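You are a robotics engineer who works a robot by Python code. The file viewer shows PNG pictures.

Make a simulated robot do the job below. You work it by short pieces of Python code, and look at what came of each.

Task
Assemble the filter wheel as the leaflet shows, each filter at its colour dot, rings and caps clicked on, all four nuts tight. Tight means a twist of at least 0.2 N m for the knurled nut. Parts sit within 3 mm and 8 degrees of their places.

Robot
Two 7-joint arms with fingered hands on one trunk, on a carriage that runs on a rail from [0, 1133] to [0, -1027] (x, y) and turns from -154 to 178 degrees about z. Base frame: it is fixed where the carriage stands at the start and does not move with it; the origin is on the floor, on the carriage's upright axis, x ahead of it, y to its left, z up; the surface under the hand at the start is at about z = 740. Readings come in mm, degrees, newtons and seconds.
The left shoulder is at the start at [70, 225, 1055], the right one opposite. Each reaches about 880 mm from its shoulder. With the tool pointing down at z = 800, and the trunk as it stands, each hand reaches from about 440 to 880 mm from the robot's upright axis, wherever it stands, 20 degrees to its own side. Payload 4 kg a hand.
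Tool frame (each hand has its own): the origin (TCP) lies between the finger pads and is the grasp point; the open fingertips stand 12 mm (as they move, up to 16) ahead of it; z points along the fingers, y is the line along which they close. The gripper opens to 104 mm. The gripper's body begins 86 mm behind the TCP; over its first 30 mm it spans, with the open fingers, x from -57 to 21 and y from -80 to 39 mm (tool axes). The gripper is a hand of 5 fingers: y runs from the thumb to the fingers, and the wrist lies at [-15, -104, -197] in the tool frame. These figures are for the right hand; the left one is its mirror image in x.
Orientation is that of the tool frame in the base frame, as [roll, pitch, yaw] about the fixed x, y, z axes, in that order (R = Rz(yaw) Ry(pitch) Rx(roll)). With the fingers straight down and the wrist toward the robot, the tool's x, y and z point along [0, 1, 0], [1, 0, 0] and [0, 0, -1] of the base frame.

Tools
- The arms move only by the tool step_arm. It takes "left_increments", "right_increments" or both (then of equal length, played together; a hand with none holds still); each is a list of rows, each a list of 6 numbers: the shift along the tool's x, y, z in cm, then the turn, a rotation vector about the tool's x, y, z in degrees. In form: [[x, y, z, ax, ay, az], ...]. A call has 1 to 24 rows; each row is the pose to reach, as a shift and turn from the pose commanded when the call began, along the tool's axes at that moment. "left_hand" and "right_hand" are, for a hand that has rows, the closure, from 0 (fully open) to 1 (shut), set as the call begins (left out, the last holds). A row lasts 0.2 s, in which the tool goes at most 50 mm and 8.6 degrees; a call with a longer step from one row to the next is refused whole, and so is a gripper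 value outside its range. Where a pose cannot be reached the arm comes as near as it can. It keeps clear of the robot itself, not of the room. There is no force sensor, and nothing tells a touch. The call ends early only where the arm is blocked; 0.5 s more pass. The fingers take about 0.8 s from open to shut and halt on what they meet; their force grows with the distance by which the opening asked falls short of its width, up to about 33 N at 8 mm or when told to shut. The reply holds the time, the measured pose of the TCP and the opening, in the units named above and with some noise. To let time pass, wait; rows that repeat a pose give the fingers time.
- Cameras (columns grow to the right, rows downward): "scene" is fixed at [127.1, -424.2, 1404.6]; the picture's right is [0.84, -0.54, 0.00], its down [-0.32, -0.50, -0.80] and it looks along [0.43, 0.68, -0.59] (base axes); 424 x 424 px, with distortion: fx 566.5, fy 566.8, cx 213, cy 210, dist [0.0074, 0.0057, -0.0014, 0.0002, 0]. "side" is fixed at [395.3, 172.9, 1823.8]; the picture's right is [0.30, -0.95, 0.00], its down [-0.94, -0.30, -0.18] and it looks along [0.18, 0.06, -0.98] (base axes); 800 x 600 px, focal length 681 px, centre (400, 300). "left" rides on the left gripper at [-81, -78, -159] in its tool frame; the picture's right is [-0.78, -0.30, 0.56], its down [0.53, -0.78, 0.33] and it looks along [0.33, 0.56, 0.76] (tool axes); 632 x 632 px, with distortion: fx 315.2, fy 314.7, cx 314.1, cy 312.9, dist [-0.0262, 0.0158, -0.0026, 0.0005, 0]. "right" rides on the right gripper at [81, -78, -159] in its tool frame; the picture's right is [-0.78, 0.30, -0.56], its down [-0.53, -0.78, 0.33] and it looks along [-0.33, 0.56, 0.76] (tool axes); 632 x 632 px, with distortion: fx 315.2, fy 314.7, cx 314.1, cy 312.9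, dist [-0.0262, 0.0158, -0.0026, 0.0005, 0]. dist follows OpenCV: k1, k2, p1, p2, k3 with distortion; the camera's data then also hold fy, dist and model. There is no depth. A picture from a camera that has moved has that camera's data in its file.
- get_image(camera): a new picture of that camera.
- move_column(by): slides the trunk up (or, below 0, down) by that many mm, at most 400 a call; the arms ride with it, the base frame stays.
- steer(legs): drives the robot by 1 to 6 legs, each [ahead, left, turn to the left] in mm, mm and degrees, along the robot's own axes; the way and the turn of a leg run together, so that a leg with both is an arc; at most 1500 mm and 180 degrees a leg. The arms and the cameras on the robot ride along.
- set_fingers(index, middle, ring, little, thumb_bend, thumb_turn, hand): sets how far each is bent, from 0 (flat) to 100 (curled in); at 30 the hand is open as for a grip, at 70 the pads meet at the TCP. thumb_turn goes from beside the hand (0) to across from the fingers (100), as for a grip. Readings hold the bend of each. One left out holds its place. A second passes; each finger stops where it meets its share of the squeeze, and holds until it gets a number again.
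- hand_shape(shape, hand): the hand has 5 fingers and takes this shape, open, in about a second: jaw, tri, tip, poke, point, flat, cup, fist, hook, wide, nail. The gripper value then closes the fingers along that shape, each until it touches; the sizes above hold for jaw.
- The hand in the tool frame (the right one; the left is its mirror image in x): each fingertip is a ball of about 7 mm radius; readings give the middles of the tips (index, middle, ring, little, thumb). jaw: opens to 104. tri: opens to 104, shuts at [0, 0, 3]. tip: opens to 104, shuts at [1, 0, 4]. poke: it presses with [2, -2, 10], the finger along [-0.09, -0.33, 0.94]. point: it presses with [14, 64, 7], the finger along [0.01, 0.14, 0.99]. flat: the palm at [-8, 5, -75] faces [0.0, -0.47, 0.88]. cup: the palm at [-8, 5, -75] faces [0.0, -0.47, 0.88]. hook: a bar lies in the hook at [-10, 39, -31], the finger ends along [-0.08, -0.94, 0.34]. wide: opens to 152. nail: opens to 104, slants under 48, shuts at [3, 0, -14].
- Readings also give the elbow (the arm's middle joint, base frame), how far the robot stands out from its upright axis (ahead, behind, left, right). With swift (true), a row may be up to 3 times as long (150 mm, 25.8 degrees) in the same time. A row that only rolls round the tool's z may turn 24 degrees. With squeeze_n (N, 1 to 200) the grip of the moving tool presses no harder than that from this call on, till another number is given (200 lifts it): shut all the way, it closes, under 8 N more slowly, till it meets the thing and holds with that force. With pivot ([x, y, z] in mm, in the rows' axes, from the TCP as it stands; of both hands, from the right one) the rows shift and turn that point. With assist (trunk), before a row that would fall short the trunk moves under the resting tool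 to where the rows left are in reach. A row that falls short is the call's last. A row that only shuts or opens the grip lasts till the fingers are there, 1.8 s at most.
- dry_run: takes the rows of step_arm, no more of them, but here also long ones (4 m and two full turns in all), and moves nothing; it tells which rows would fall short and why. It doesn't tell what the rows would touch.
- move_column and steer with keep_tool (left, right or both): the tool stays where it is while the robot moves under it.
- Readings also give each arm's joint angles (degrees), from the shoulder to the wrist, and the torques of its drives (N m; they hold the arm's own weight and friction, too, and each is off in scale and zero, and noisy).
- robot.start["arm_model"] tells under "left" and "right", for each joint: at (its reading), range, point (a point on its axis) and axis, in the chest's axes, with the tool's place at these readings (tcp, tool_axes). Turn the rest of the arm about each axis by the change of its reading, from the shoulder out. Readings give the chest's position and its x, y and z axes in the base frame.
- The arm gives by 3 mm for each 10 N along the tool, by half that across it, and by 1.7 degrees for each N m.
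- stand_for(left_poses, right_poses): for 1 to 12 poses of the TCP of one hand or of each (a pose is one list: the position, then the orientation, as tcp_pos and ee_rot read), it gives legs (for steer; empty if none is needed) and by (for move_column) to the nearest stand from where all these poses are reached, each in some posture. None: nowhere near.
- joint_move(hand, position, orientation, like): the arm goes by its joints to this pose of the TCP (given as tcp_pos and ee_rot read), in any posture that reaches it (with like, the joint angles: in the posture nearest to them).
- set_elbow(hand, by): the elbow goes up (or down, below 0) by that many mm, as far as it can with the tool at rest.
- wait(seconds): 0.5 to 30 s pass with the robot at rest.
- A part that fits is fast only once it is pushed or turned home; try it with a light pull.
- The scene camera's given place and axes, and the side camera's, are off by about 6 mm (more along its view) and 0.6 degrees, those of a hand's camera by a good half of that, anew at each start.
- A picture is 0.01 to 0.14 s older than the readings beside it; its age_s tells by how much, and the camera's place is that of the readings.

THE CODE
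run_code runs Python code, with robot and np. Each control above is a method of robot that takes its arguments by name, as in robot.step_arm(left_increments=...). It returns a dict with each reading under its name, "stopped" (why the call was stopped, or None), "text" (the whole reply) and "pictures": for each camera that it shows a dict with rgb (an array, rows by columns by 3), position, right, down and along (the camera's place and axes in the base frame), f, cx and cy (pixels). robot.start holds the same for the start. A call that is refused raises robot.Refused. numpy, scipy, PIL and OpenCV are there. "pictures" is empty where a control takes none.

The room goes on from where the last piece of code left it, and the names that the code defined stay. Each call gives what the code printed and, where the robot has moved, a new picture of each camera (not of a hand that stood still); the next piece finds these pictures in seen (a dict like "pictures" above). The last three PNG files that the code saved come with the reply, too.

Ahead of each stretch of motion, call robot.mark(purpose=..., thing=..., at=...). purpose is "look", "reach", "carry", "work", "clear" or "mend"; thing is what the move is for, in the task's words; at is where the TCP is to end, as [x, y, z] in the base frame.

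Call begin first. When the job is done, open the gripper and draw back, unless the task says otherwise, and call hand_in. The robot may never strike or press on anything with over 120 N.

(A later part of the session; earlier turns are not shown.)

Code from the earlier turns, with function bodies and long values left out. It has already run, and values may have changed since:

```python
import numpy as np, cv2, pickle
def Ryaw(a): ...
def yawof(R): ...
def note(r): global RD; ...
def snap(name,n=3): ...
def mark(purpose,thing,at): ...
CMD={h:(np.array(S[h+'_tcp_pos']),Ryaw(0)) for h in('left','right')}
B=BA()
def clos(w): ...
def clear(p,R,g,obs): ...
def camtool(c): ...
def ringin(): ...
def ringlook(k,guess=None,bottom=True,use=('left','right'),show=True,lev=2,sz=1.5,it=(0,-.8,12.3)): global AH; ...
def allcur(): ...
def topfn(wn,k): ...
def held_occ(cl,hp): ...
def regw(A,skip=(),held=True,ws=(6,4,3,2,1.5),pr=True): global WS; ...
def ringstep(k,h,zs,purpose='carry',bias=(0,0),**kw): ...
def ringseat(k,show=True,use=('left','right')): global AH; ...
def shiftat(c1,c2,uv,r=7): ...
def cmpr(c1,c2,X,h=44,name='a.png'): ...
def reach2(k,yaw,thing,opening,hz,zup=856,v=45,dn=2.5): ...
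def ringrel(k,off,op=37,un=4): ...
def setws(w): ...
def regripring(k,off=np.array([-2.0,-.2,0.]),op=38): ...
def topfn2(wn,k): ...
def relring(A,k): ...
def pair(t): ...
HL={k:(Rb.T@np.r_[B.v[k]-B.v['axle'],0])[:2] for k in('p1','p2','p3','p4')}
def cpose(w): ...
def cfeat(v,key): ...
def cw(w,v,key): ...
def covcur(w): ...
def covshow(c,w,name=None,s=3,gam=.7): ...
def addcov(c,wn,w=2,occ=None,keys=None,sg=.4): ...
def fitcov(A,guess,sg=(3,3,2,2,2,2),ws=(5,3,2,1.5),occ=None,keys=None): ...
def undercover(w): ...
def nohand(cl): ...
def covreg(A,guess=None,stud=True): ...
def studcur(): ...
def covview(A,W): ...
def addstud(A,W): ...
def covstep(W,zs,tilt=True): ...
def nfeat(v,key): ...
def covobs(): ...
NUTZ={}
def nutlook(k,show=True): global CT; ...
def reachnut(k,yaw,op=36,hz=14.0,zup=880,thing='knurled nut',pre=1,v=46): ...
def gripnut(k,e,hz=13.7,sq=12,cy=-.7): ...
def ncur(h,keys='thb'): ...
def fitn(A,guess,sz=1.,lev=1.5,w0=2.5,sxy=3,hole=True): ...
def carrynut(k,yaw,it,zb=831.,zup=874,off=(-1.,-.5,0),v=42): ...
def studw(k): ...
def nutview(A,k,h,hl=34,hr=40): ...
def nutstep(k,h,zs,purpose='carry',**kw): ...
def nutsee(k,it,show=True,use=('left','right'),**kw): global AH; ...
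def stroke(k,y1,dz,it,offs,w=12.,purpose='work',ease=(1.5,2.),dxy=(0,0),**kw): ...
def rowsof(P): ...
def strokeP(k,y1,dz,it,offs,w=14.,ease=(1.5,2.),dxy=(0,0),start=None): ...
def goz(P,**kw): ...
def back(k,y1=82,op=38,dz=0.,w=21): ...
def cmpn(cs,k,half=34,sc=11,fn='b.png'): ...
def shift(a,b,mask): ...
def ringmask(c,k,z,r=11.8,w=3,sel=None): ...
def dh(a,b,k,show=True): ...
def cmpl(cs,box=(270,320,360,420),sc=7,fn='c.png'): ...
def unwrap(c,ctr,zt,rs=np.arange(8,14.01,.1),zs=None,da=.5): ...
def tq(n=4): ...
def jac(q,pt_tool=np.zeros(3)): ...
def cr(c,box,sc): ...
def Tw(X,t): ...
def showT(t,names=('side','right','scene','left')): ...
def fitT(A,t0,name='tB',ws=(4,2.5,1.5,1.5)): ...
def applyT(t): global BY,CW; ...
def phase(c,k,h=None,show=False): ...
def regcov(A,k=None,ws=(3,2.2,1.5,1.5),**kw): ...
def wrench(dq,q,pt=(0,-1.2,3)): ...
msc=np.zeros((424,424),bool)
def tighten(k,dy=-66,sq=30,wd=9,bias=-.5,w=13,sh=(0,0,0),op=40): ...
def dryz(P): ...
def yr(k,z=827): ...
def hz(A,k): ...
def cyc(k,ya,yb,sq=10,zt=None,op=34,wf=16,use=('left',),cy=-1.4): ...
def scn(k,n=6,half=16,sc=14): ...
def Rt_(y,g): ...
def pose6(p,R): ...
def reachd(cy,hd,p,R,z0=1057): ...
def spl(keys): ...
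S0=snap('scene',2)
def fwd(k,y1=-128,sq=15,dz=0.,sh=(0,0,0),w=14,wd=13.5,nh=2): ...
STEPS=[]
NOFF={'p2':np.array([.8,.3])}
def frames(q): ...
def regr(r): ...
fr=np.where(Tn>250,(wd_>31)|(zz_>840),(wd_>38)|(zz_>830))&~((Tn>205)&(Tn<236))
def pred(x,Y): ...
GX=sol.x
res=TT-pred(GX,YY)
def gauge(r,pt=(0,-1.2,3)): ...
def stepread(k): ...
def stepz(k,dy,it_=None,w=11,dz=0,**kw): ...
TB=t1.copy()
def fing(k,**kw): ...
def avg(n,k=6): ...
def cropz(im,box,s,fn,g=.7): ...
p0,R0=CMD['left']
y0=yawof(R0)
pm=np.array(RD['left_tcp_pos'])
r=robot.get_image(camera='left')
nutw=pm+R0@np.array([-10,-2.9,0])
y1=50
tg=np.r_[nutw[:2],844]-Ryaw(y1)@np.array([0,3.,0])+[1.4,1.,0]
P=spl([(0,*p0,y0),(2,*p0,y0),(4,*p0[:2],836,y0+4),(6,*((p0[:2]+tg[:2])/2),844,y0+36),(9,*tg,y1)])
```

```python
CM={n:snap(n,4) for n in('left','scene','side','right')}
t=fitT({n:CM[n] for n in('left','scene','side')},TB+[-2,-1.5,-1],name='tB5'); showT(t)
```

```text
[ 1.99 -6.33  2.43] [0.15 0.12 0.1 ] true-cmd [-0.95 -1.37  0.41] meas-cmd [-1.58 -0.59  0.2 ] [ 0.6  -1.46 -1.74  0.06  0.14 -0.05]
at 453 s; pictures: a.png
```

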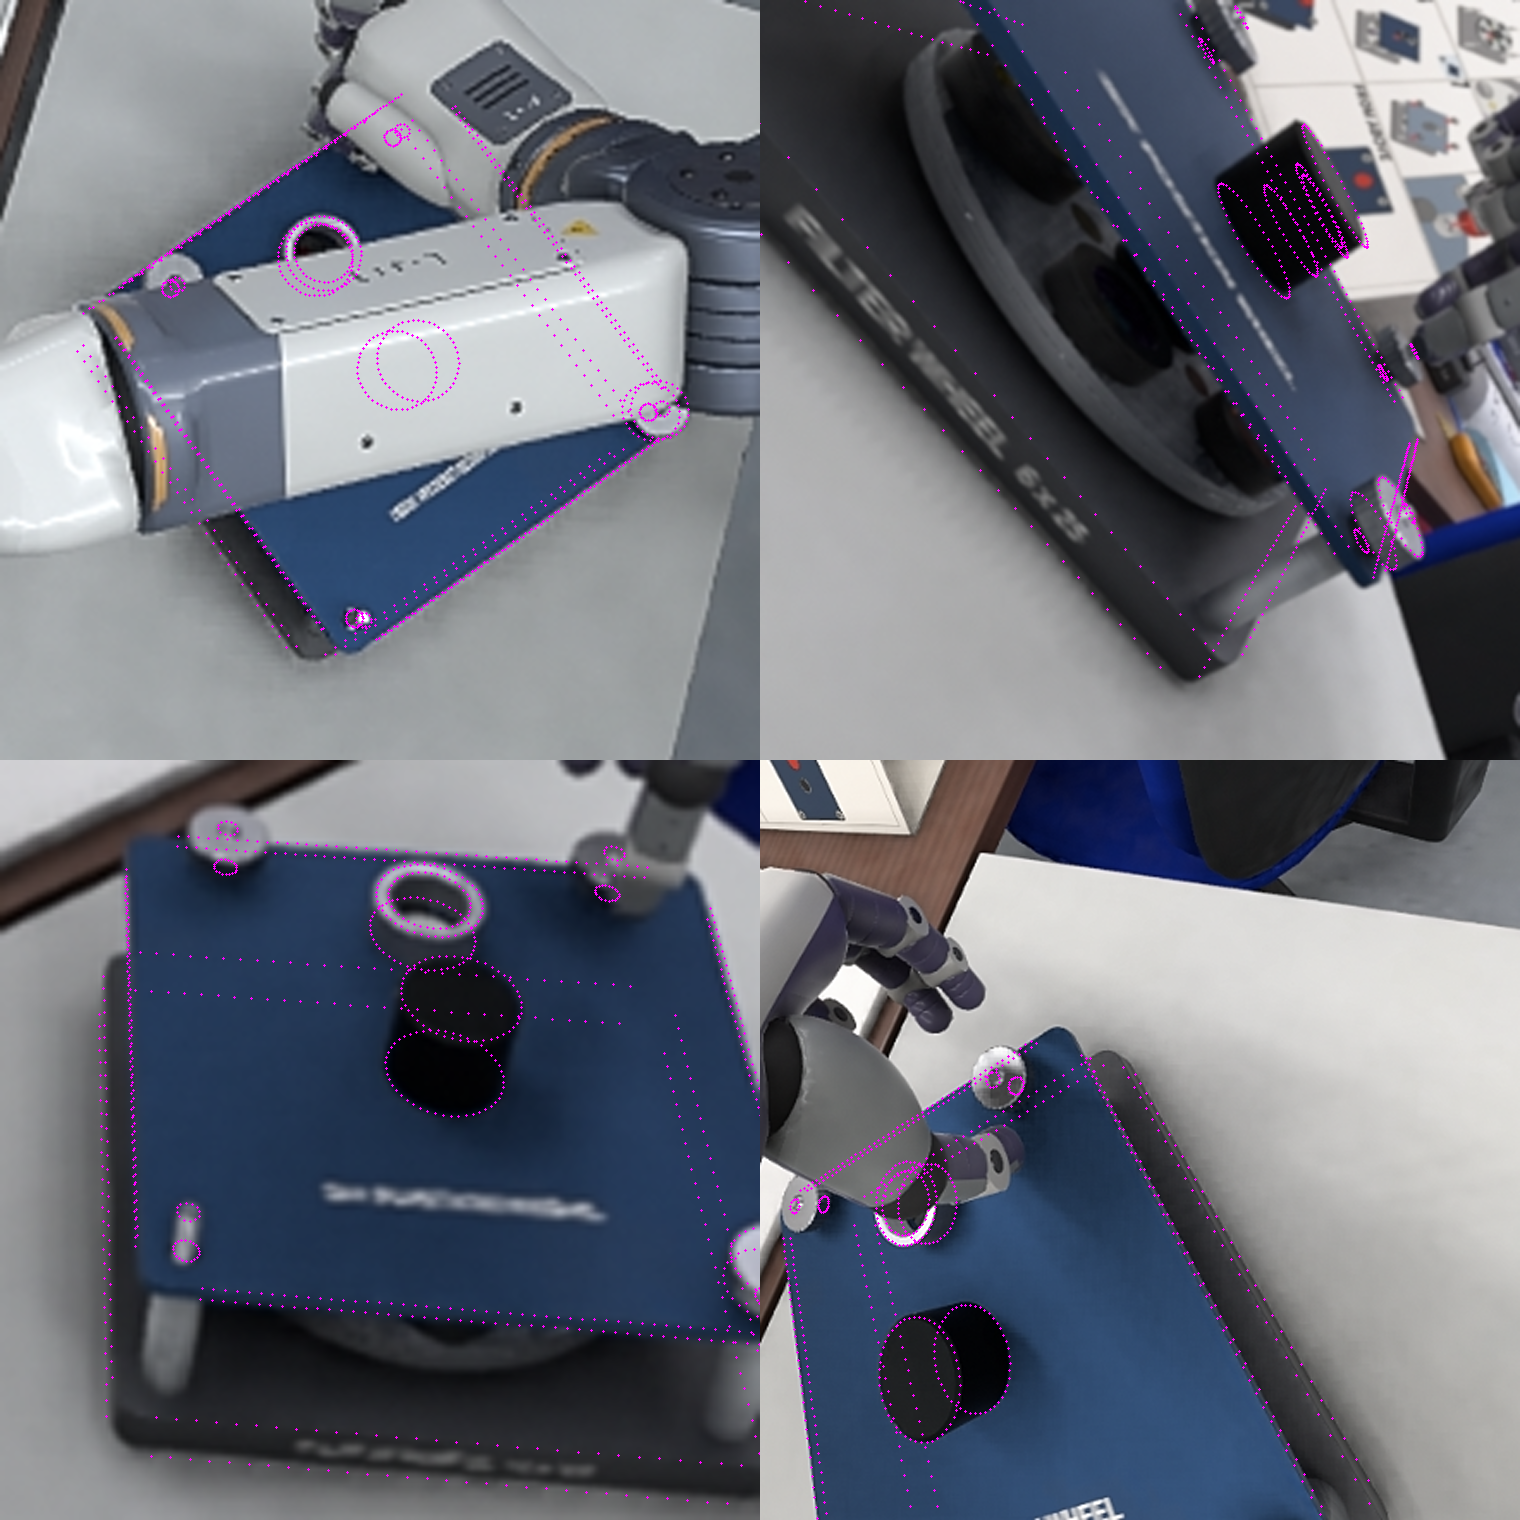

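```python
TB=t.copy(); applyT(TB); S0=snap('scene',3); print({k:B.v[k] for k in HL})
c=snap('left',4); regcov({'left':c},pr=False); p,R=camtool(c)
hh,sd=fitn({'left':c},np.r_[B.v['p2']+NOFF['p2'],810.6,0,0],sz=.15); print(hh,sd,'in tool',R.T@(hh[:3]-p),'true-cmd',p-CMD['left'][0])
p0,R0=CMD['left']; e=R.T@(hh[:3]-p); d=R0@np.array([e[0]-0,e[1]-3.0,0]); print(d); assert np.linalg.norm(d)<6
tg=p0+d+[0,0,-2.5]
mark('reach','knurled nut',tg); goz([(p0+(tg-p0)*s,R0) for s in(.2,.45,.7,.9,1)],lh=1,squeeze_n=200)
print(RD['left_fingertips'],RD['left_bend'],gauge(RD)[0].round(2))
cropz(avg('left',3),(270,310,370,430),8,'a.png'); cropz(avg('right',3),(230,100,330,190),9,'b.png')
```

```text
{'p1': array([608.1 ,  25.75]), 'p2': array([698.88, -46.15]), 'p3': array([ 618.73, -176.42]), 'p4': array([499.65, -82.24])}
[700.14 -46.11 810.6   -0.59   0.36] [0.29 0.26 0.15 1.04 1.28] in tool [ 0.08 -0.18 33.15] true-cmd [-1.11 -1.16 -0.25]
[-2.11 -2.39 -0.  ]
left t 456.2 cmd [699.17 -47.3  841.5 ] yaw 50.0 meas-cmd [ 0.13 -1.3  -1.4 ] rot [-0.05 -0.22 -0.1 ] w 0.0 stopped None
[[-9.1, 5.4, 3.0], [8.7, 3.0, 2.0], [25.2, -5.9, -63.8], [36.2, -6.3, -68.9], [0.0, 2.9, 0.5]] [71.0, 72.0, 100.0, 100.0, 71.0, 100.0] [-0.07 -0.28  0.33 -0.    0.    0.02]
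at 456 s; pictures: scene, left, side, a.png, b.png
```

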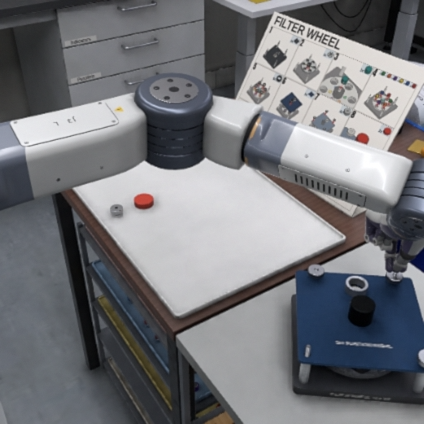

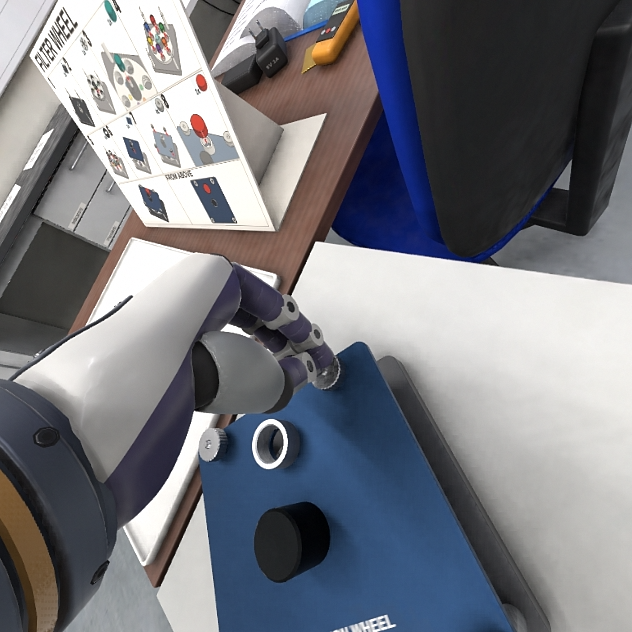

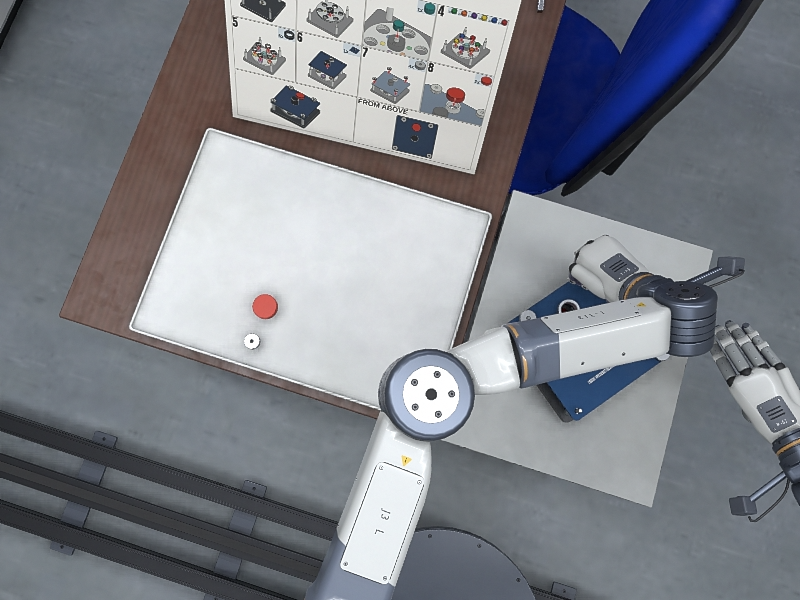

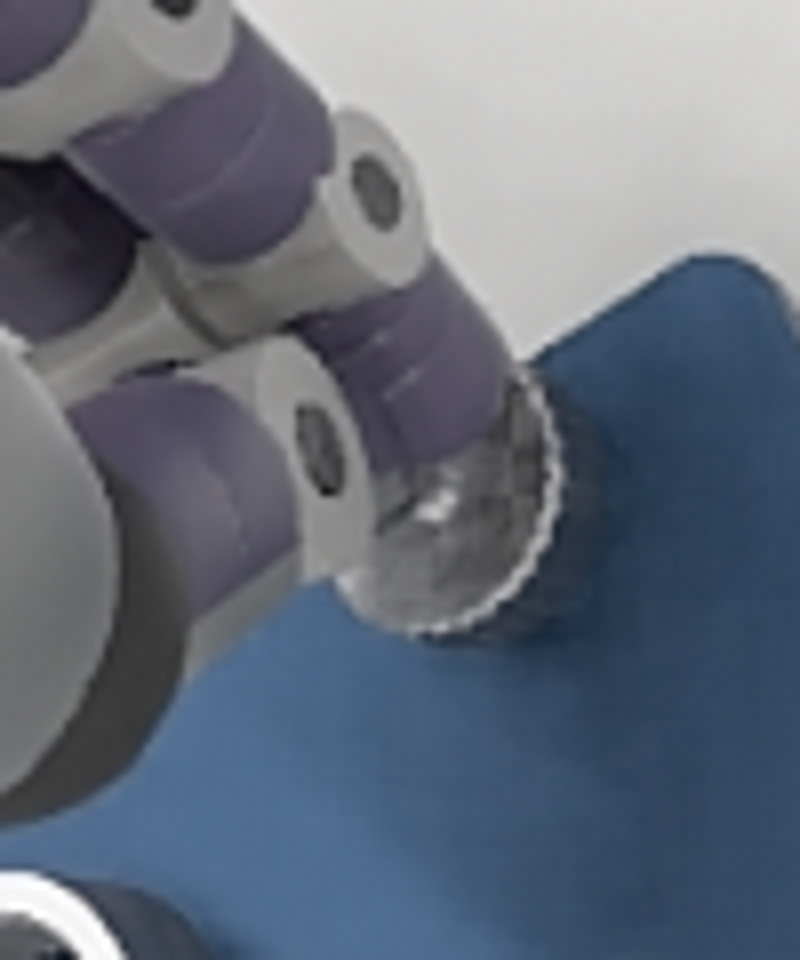

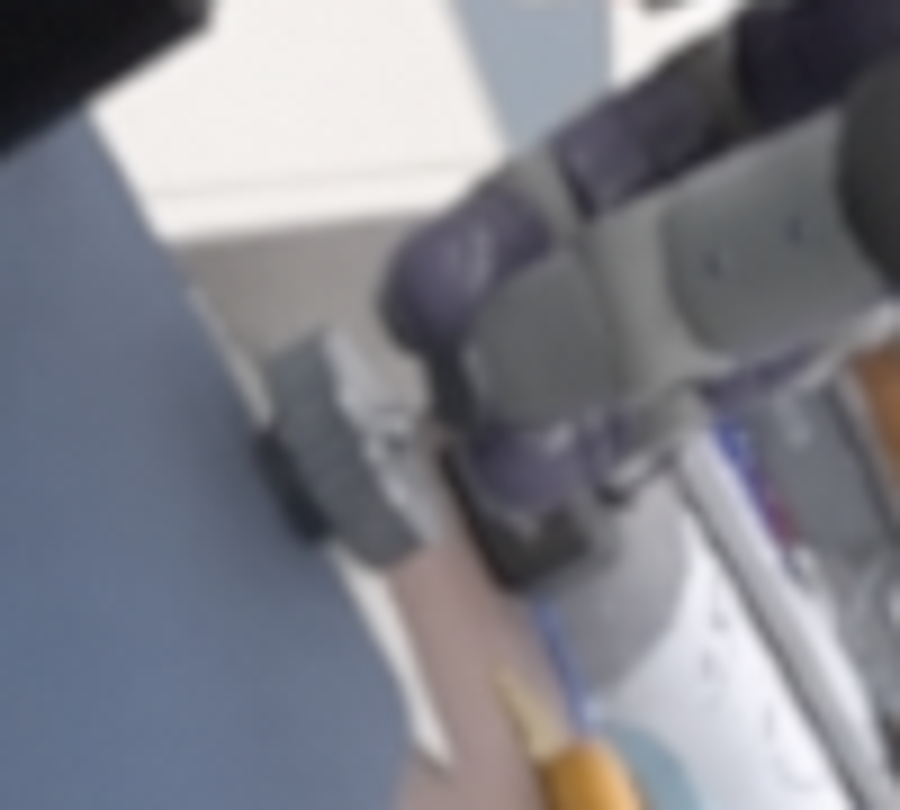

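```python
mark('reach','knurled nut',CMD['left'][0])
r=robot.set_fingers(hand='left',index=70,middle=70,thumb_bend=70); note(r)
print(r['left_fingertips'],r['left_bend'],gauge(r)[0].round(2))
def circ3(T):
    T=np.array(T)[[0,1,4],:2]; A=2*(T[1:]-T[0]); b=(T[1:]**2).sum(1)-(T[0]**2).sum(); c_=np.linalg.solve(A,b); return c_,np.linalg.norm(T[0]-c_)
print(circ3(r['left_fingertips']))
cropz(avg('left',3),(270,310,370,430),8,'a.png'); cropz(avg('right',3),(230,100,330,190),9,'b.png')
```

```text
[[-6.0, 7.5, 3.3], [10.9, 6.7, 3.7], [25.5, -5.9, -65.2], [37.1, -6.3, -69.7], [2.9, -6.9, 3.1]] [70.0, 70.0, 100.0, 100.0, 70.0, 100.0] [-0.02 -0.04  0.17  0.01  0.    0.02]
(array([2.24, 2.64]), np.float64(9.564658480560587))
at 457 s; pictures: scene, side, a.png, b.png
```

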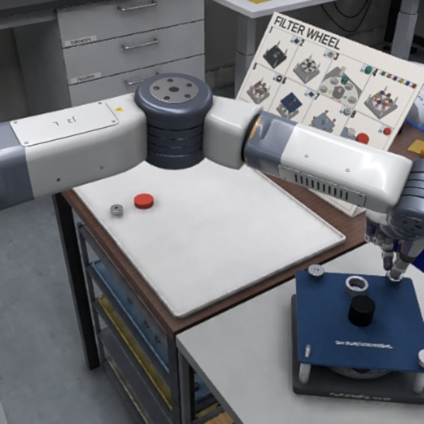

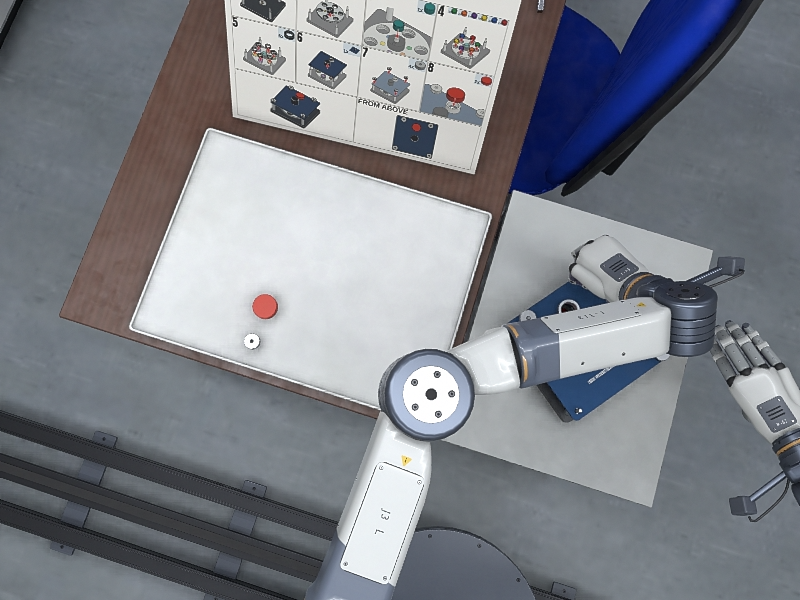

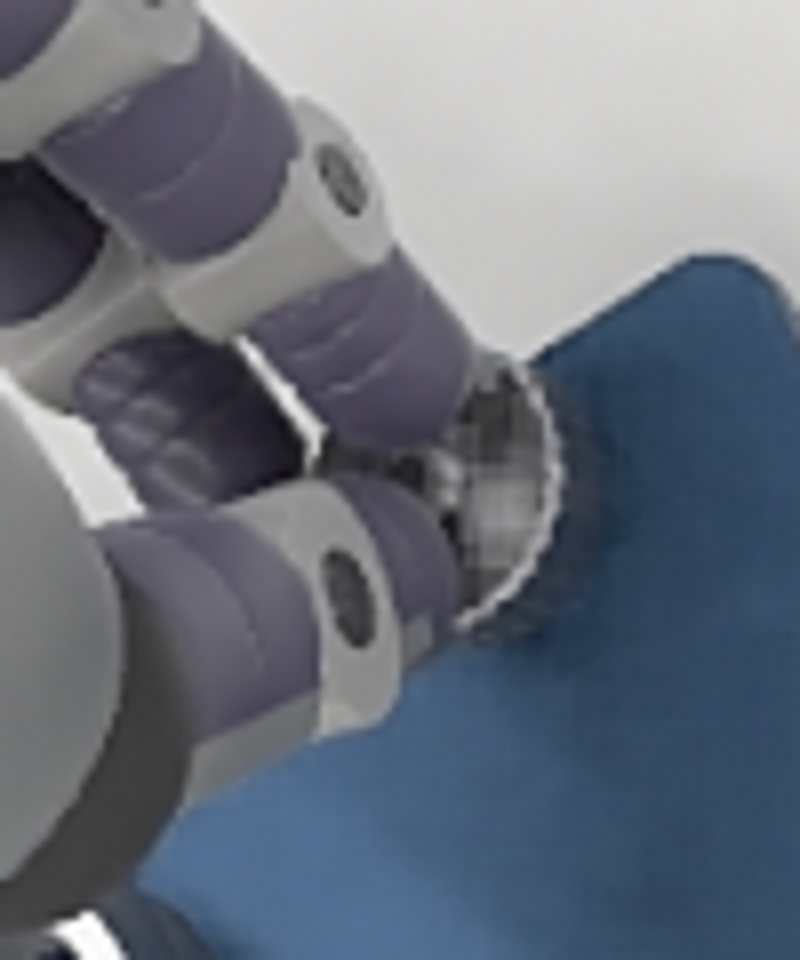

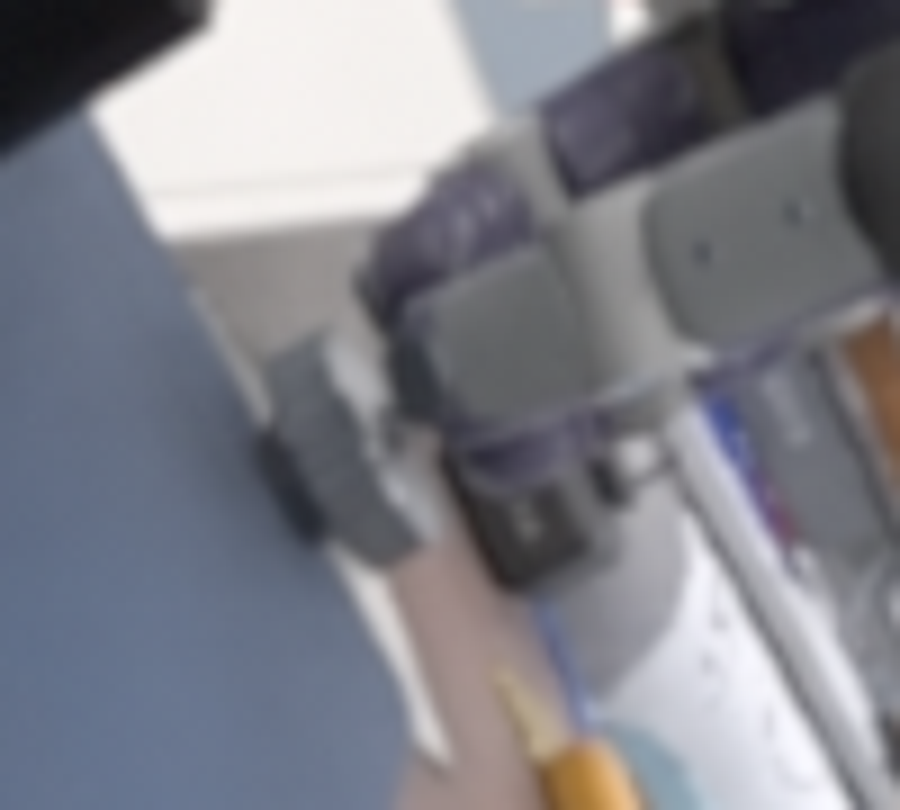

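```python
NOFF['p2']=np.array([1.1,.1])
def nutin(k):
    c=snap('left',3); regcov({'left':c},pr=False); p,R=camtool(c); return R.T@(np.r_[B.v[k]+NOFF.get(k,0),824.3]-p),p,c
def rdtop(k):
    e,p,c=nutin(k); W,s=gauge(RD,pt=(2.3,2.3,10)); T=RD['left_fingertips']
    print('t',RD['time_s'],'yaw %.0f'%yawof(CMD['left'][1]),'nut',e.round(1),'true-cmd',(p-CMD['left'][0]).round(1),T[0],T[1],T[4],RD['left_bend'],'\n  F',W[:3].round(1),'M',W[3:].round(2),'sd %.2f'%s); TOPS.append((dict(RD),c)); return e,W
TOPS=[]
e,W=rdtop('p2')
p0,R0=CMD['left']; d=R0@np.array([e[0]-2.3,e[1]-2.3,0]); assert np.linalg.norm(d)<4.5
q=p0+d; P=[(np.r_[q[:2],z],R0) for z in (839,835,830,826,824)]
mark('work','knurled nut',P[-1][0]); goz(P)
e,W=rdtop('p2')
cropz(avg('left',3),(270,310,370,430),8,'a.png'); cropz(avg('right',3),(230,100,330,190),9,'b.png')
```

```text
t 457.1 yaw 50 nut [ 0.8  2.4 16.5] true-cmd [-0.2 -1.1 -0.7] [-6.0, 7.5, 3.3] [10.9, 6.7, 3.7] [2.9, -6.9, 3.1] [70.0, 70.0, 100.0, 100.0, 70.0, 100.0] 
  F [-0.  -0.   0.2] M [0.01 0.   0.02] sd 0.05
left t 458.6 cmd [700.41 -48.17 824.  ] yaw 50.0 meas-cmd [-1.41  0.47 12.7 ] rot [ 0.01 -0.92  0.3 ] w 0.9 stopped None
t 458.6 yaw 50 nut [ 1.1  1.7 12.2] true-cmd [-0.8  0.  12.5] [-5.4, 5.5, 3.7] [10.9, 6.7, 3.7] [1.7, -7.1, 2.5] [70.0, 70.0, 100.0, 100.0, 70.0, 100.0] 
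  F [-0.6 -0.9 20.7] M [-0.01  0.01  0.05] sd 0.05
at 459 s; pictures: scene, left, side, a.png, b.png
```

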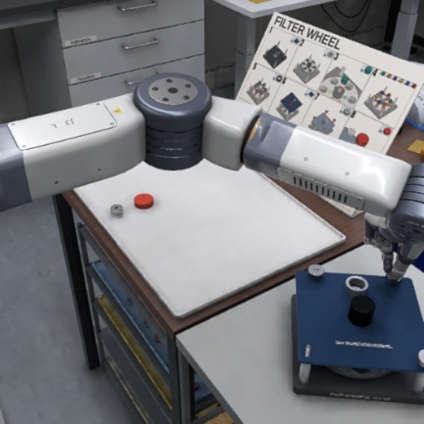

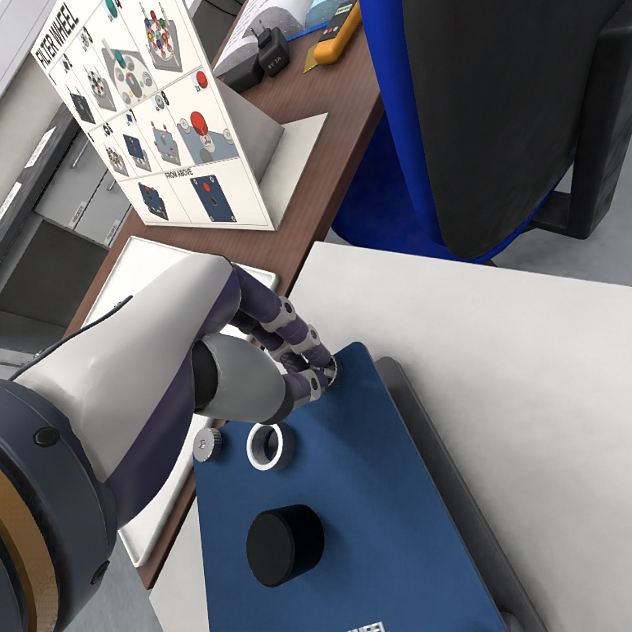

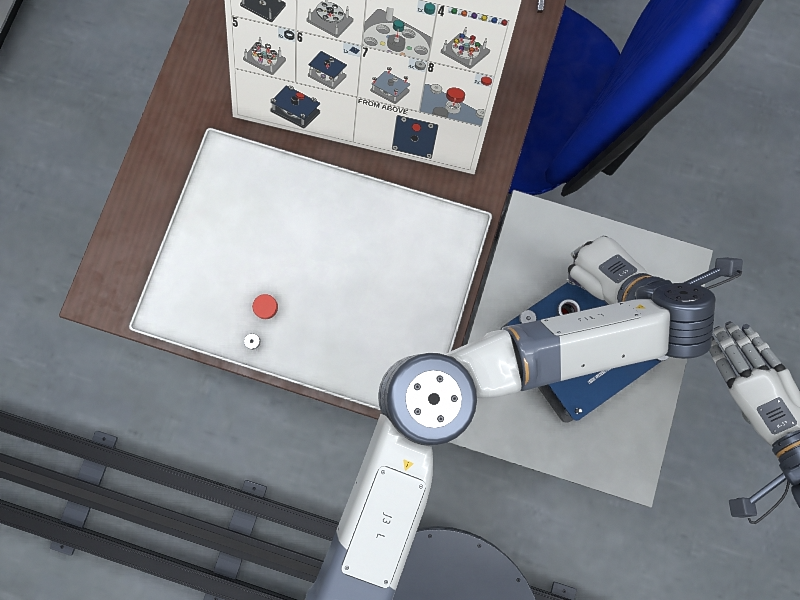

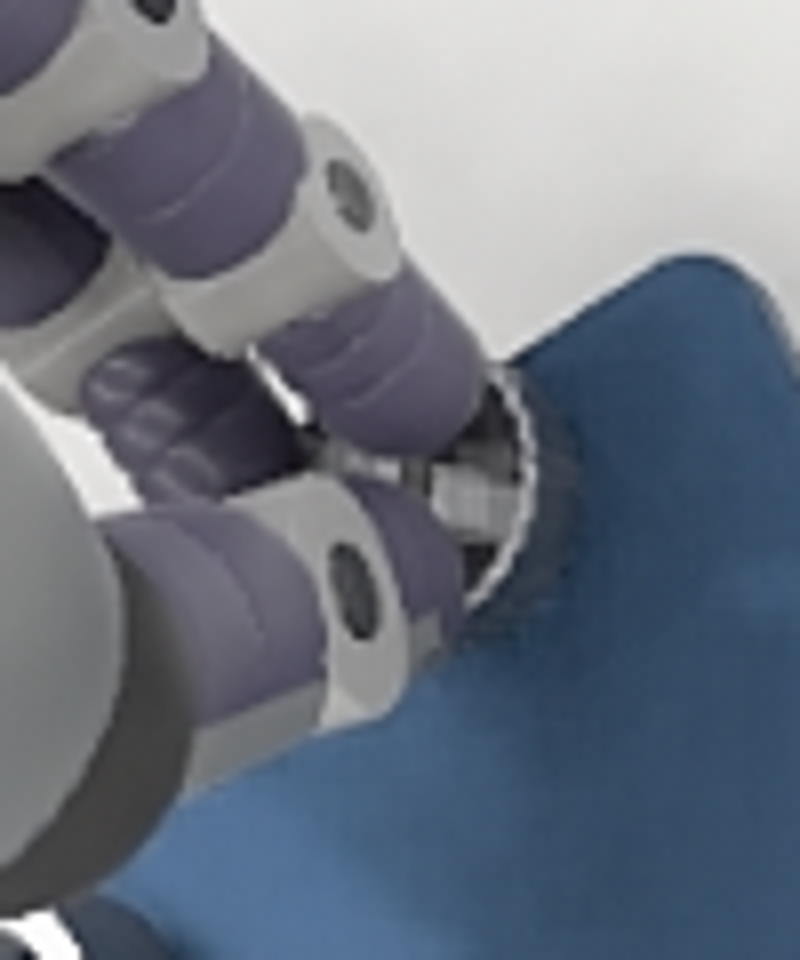

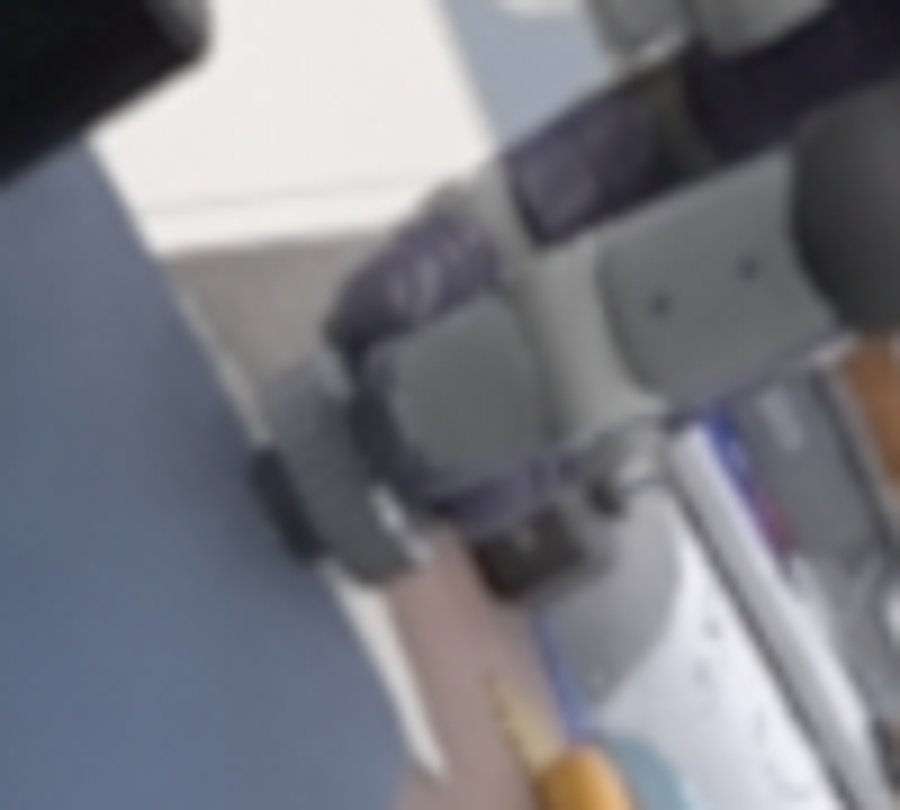

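```python
def twistP(e,want,zs,dys):
    p0,R0=CMD['left']; y0=yawof(R0); cw_=p0+R0@np.r_[e[:2],0]; n=len(zs); P=[]
    for i,(z,dy) in enumerate(zip(zs,dys)):
        s=min(1,(i+1)/max(2,n*.6)); q=np.array(e[:2])*(1-s)+np.array(want)*s; R=Ryaw(y0+dy); p=cw_-R@np.r_[q,0]; p[2]=z; P.append((p,R))
    return P
P=twistP(e,(2.3,2.3),[819,813,810,810,810,810],[0,0,-4,-14,-24,-30])
mark('work','knurled nut',P[-1][0]); goz(P)
e,W=rdtop('p2'); print('base shift',shift(S0,snap('scene',2),msc)[0])
cropz(avg('left',3),(270,310,370,430),8,'a.png'); cropz(avg('right',3),(230,100,330,190),9,'b.png')
```

```text
left t 460.4 cmd [699.29 -49.05 810.  ] yaw 20.0 meas-cmd [ 1.91  4.65 25.4 ] rot [-0.12 -1.97  0.91] w 3.9 stopped None
t 460.4 yaw 20 nut [-0.4 -2.1 10. ] true-cmd [ 2.2  4.1 24.4] [-5.2, 5.4, 3.1] [11.1, 4.4, 3.2] [3.6, -11.7, 2.1] [71.0, 71.0, 100.0, 100.0, 68.0, 100.0] 
  F [-7.5 -6.4 38.2] M [0.   0.   0.44] sd 0.05
base shift [-0.04  0.01]
at 460 s; pictures: scene, left, side, a.png, b.png
```

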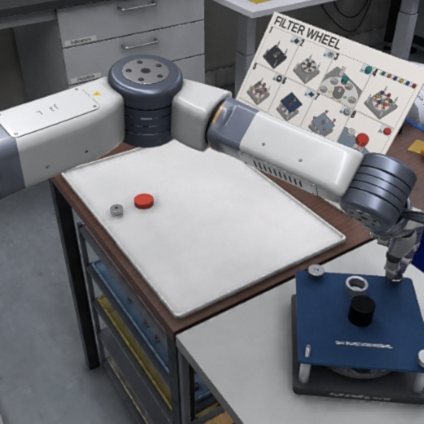

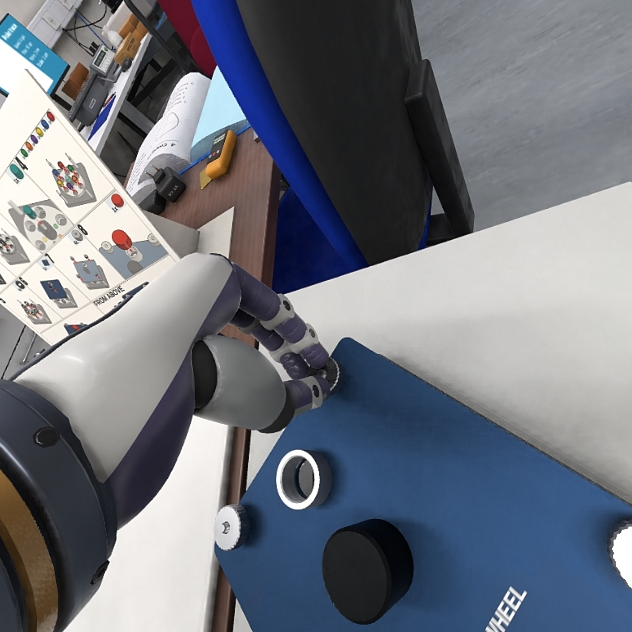

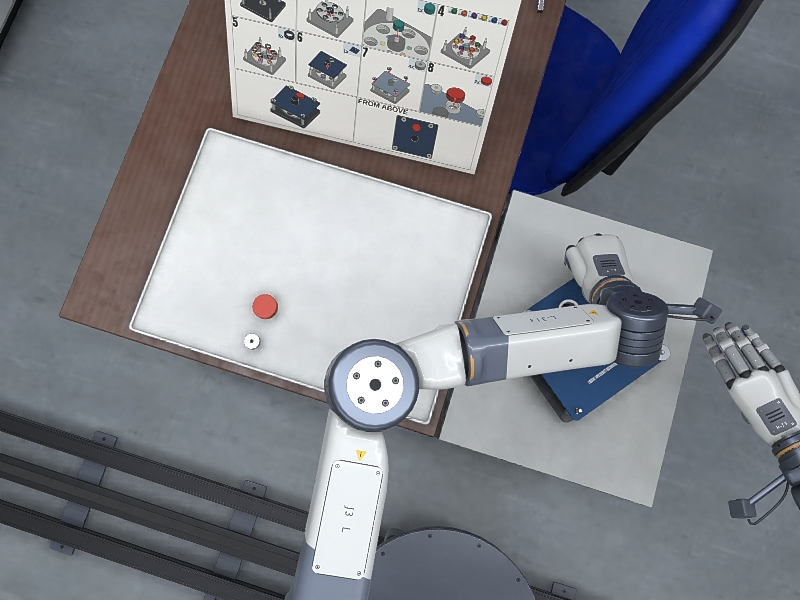

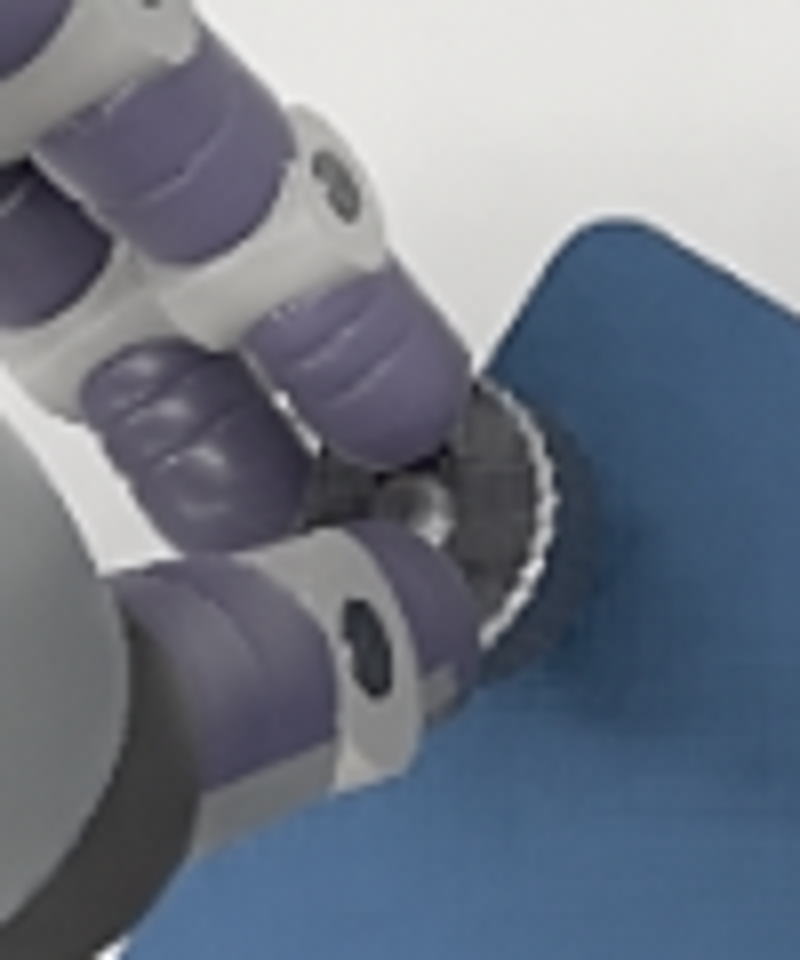

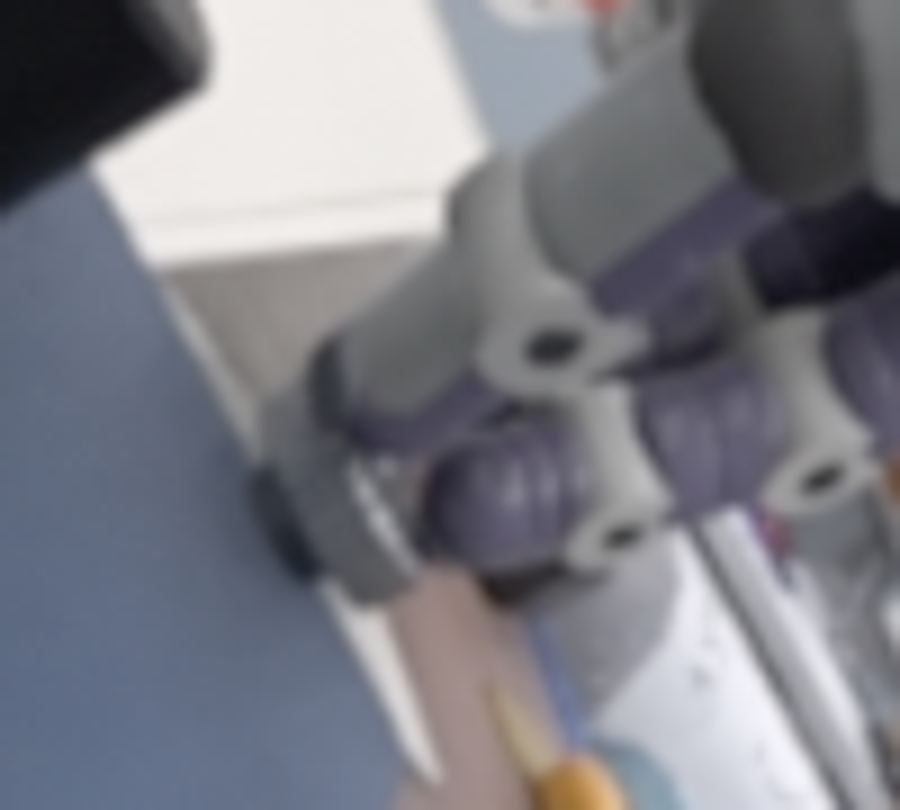

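```python
for r,_ in TOPS[1:]:
    for pt in [(2.3,2.3,10),(-.4,-2.1,10),(-4,0,10),(8,0,10),(3,-8,10),(3,7,10)]:
        W,s=gauge(r,pt=pt); D=np.array([-.4,-2.1])-pt[:2]
        print(pt,W.round(2),'about nut %.2f'%(W[5]-(D[0]*W[1]-D[1]*W[0])/1000))
    print(r['left_joint torques'],r['left_joint angles'],(np.array(r['left_joint torques'])-pred(GX,regr(r))).round(2))
print(res[fr].std(0))
J,_,_=jac(RD['left_joint angles'],np.array([2.3,2.3,10.])); print(J.round(3))
```

```text
(2.3, 2.3, 10) [-0.65 -0.9  20.66 -0.01  0.01  0.05] about nut 0.05
(-0.4, -2.1, 10) [-0.96 -1.01 20.89  0.    0.01  0.02] about nut 0.02
(-4, 0, 10) [-1.29 -0.93 20.84 -0.    0.01 -0.02] about nut -0.02
(8, 0, 10) [-0.11 -1.   20.68 -0.    0.01  0.11] about nut 0.10
(3, -8, 10) [-0.67 -1.21 21.09  0.01  0.01  0.05] about nut 0.05
(3, 7, 10) [-0.54 -0.78 20.43 -0.01  0.01  0.05] about nut 0.06
[7.55, -0.89, 1.28, -0.39, 1.44, 0.64, -0.17] [91.5, 9.1, -99.5, 60.9, 60.5, -95.3, 110.2] [-13.54  -1.13  -4.08   0.71   2.22   0.83  -0.19]
(2.3, 2.3, 10) [-7.49 -6.42 38.18  0.    0.    0.44] about nut 0.46
(-0.4, -2.1, 10) [-7.91 -6.59 38.53  0.01 -0.    0.4 ] about nut 0.40
(-4, 0, 10) [-8.55 -6.21 38.58  0.01 -0.    0.3 ] about nut 0.34
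(8, 0, 10) [-6.5  -6.94 38.02  0.    0.01  0.6 ] about nut 0.56
(3, -8, 10) [-7.27 -7.25 38.66  0.02 -0.    0.52] about nut 0.45
(3, 7, 10) [-7.41 -6.12 37.88 -0.01  0.01  0.44] about nut 0.48
[-4.42, -6.21, -3.25, 4.05, 4.34, 2.0, -0.4] [92.4, 19.5, -100.5, 75.6, 55.5, -79.1, 91.6] [-24.92  -6.38  -9.79   5.1    5.16   1.92  -0.42]
[0.64 0.34 0.39 0.28 0.13 0.08 0.03]
[[-0.12  0.23 -0.62 -0.88 -0.48 -0.  ]
 [ 0.49  0.4   0.    0.01 -0.01 -1.  ]
 [-0.26 -0.05 -0.32  0.16 -0.99  0.01]
 [-0.14 -0.36  0.04  0.17  0.04  0.98]
 [-0.   -0.2   0.1   0.98 -0.09 -0.17]
 [-0.23 -0.01 -0.01  0.03 -0.8   0.6 ]
 [-0.04  0.01 -0.01 -0.   -0.6  -0.8 ]]
at 460 s; pictures: none, as the robot has not moved
```

```python
NUTZ['p2']=824.3
RING=np.array([2.4,2.4,0])
def abovenut(k,yaw,z=841.5,off=(-1.,-1.)): return np.r_[B.v[k]+NOFF.get(k,0)-(Ryaw(yaw)@RING)[:2]-np.array(off),z]
p0,R0=CMD['left']; y0=yawof(R0); y1=70; tg=abovenut('p1',y1); m=(p0+tg)/2
P=spl([(0,*p0,y0),(2,*p0[:2],832,y0),(3,*p0[:2],845,y0+1),(6.5,*m[:2],856,(y0+y1)/2),(10,*tg[:2],847,y1),(12,*tg,y1)])
print([(np.round(p,1),round(yawof(R))) for p,R in P]); print(min(clear(p,R,9,covobs()) for p,R in P[2:]))
mark('reach','knurled nut',tg); goz(P,swift=True)
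e,W=rdtop('p1')
c=TOPS[-1][1]; hh,sd=fitn({'left':c},np.r_[B.v['p1'],810.6,0,0],sz=.15); print(hh[:2]-B.v['p1'],sd)
cropz(avg('left',3),(270,310,370,430),8,'a.png')
```

```text
[(array([699.3, -49. , 818. ]), 20), (array([699.3, -49. , 832. ]), 20), (array([699.3, -49. , 845. ]), 21), (array([693.1, -44. , 850.1]), 25), (array([678.6, -32.1, 853.8]), 33), (array([662. , -18.5, 855.7]), 41), (array([647.8,  -6.9, 855.7]), 49), (array([631.2,   6.7, 853.4]), 58), (array([616.7,  18.6, 850.1]), 66), (array([610.5,  23.7, 847. ]), 70), (array([610.5,  23.7, 843.6]), 70), (array([610.5,  23.7, 841.5]), 70)]
(np.float64(5.0), 'p1s')
left t 463.1 cmd [610.54  23.67 841.5 ] yaw 70.0 meas-cmd [-2.54 -1.67 -1.2 ] rot [ 0.15 -0.16 -0.1 ] w 3.0 stopped None
t 463.1 yaw 70 nut [ 2.1  2.1 17. ] true-cmd [-1.3 -0.7 -0.2] [-5.8, 7.2, 3.2] [11.0, 7.0, 4.1] [3.9, -7.8, 2.7] [70.0, 70.0, 100.0, 100.0, 69.0, 100.0] 
  F [-0.5  0.1  0.9] M [-0.01  0.01  0.08] sd 0.05
[-1.12 -0.25] [0.42 0.52 0.15 1.42 1.43]
at 463 s; pictures: scene, right, left, side, a.png
```

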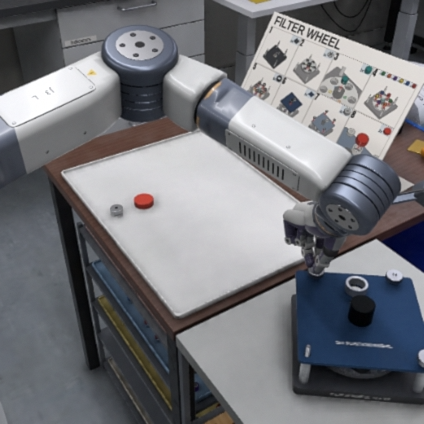

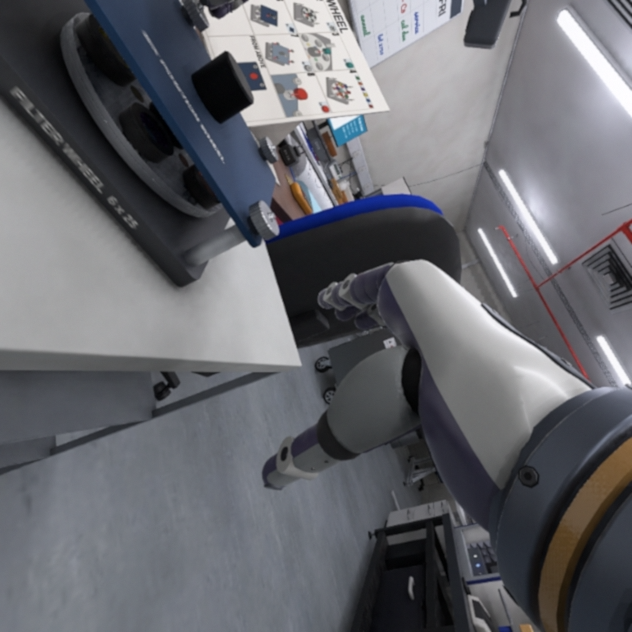

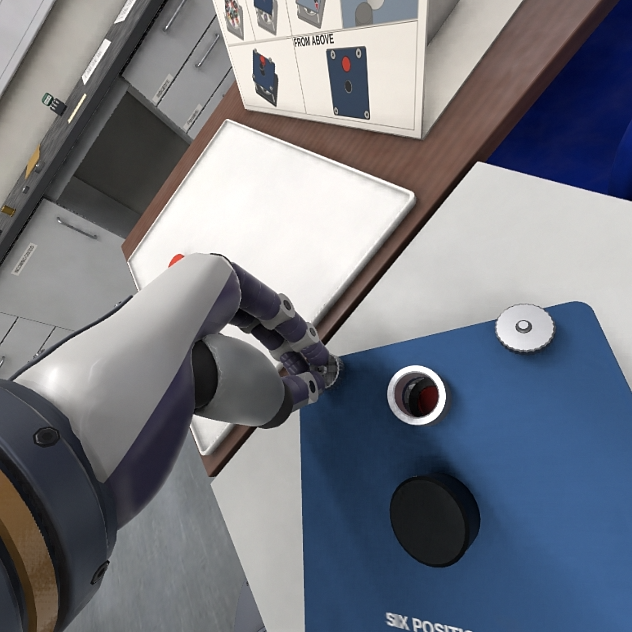

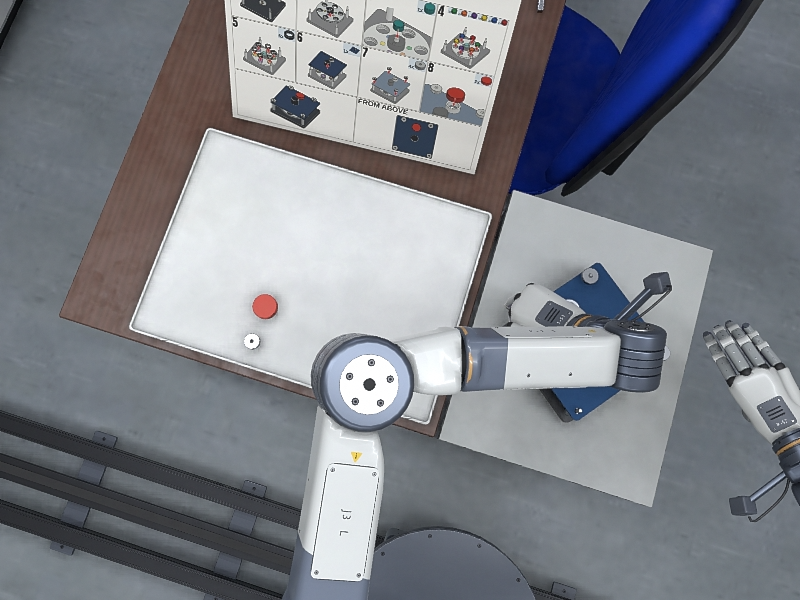

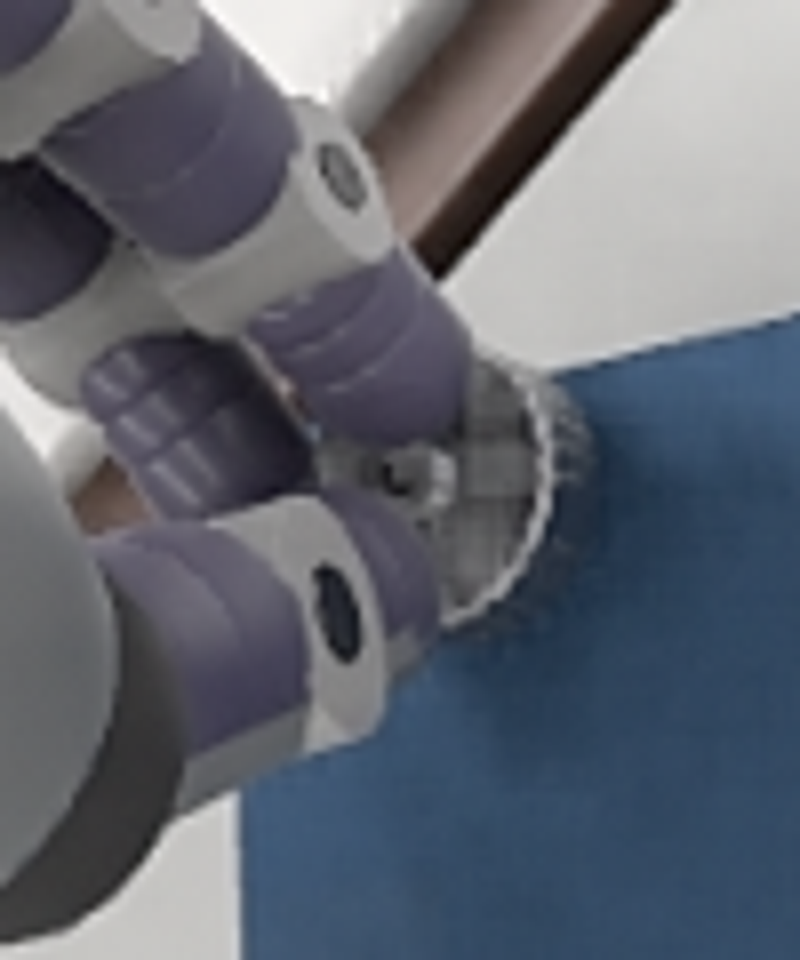

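```python
P=twistP(e,(2.8,2.8),[838,833,825,817,813,813,813,813],[0,0,0,0,-5,-16,-28,-35])
mark('work','knurled nut',P[-1][0]); goz(P)
e,W=rdtop('p1'); print('base shift',shift(S0,snap('scene',2),msc)[0])
cropz(avg('left',3),(270,310,370,430),8,'a.png')
```

```text
left t 465.2 cmd [608.57  22.48 813.  ] yaw 35.0 meas-cmd [ 1.63  1.72 23.  ] rot [ 0.33 -1.85  0.41] w 0.5 stopped None
t 465.2 yaw 35 nut [ 2.1 -0.7 11.1] true-cmd [ 0.9  1.9 22.4] [-6.6, 5.2, 3.0] [11.2, 4.9, 4.1] [-0.8, -9.8, 3.3] [71.0, 71.0, 100.0, 100.0, 69.0, 100.0] 
  F [-5.6 -6.3 38.3] M [-0.01  0.    0.16] sd 0.05
base shift [-0.08  0.07]
at 465 s; pictures: scene, right, left, side, a.png
```

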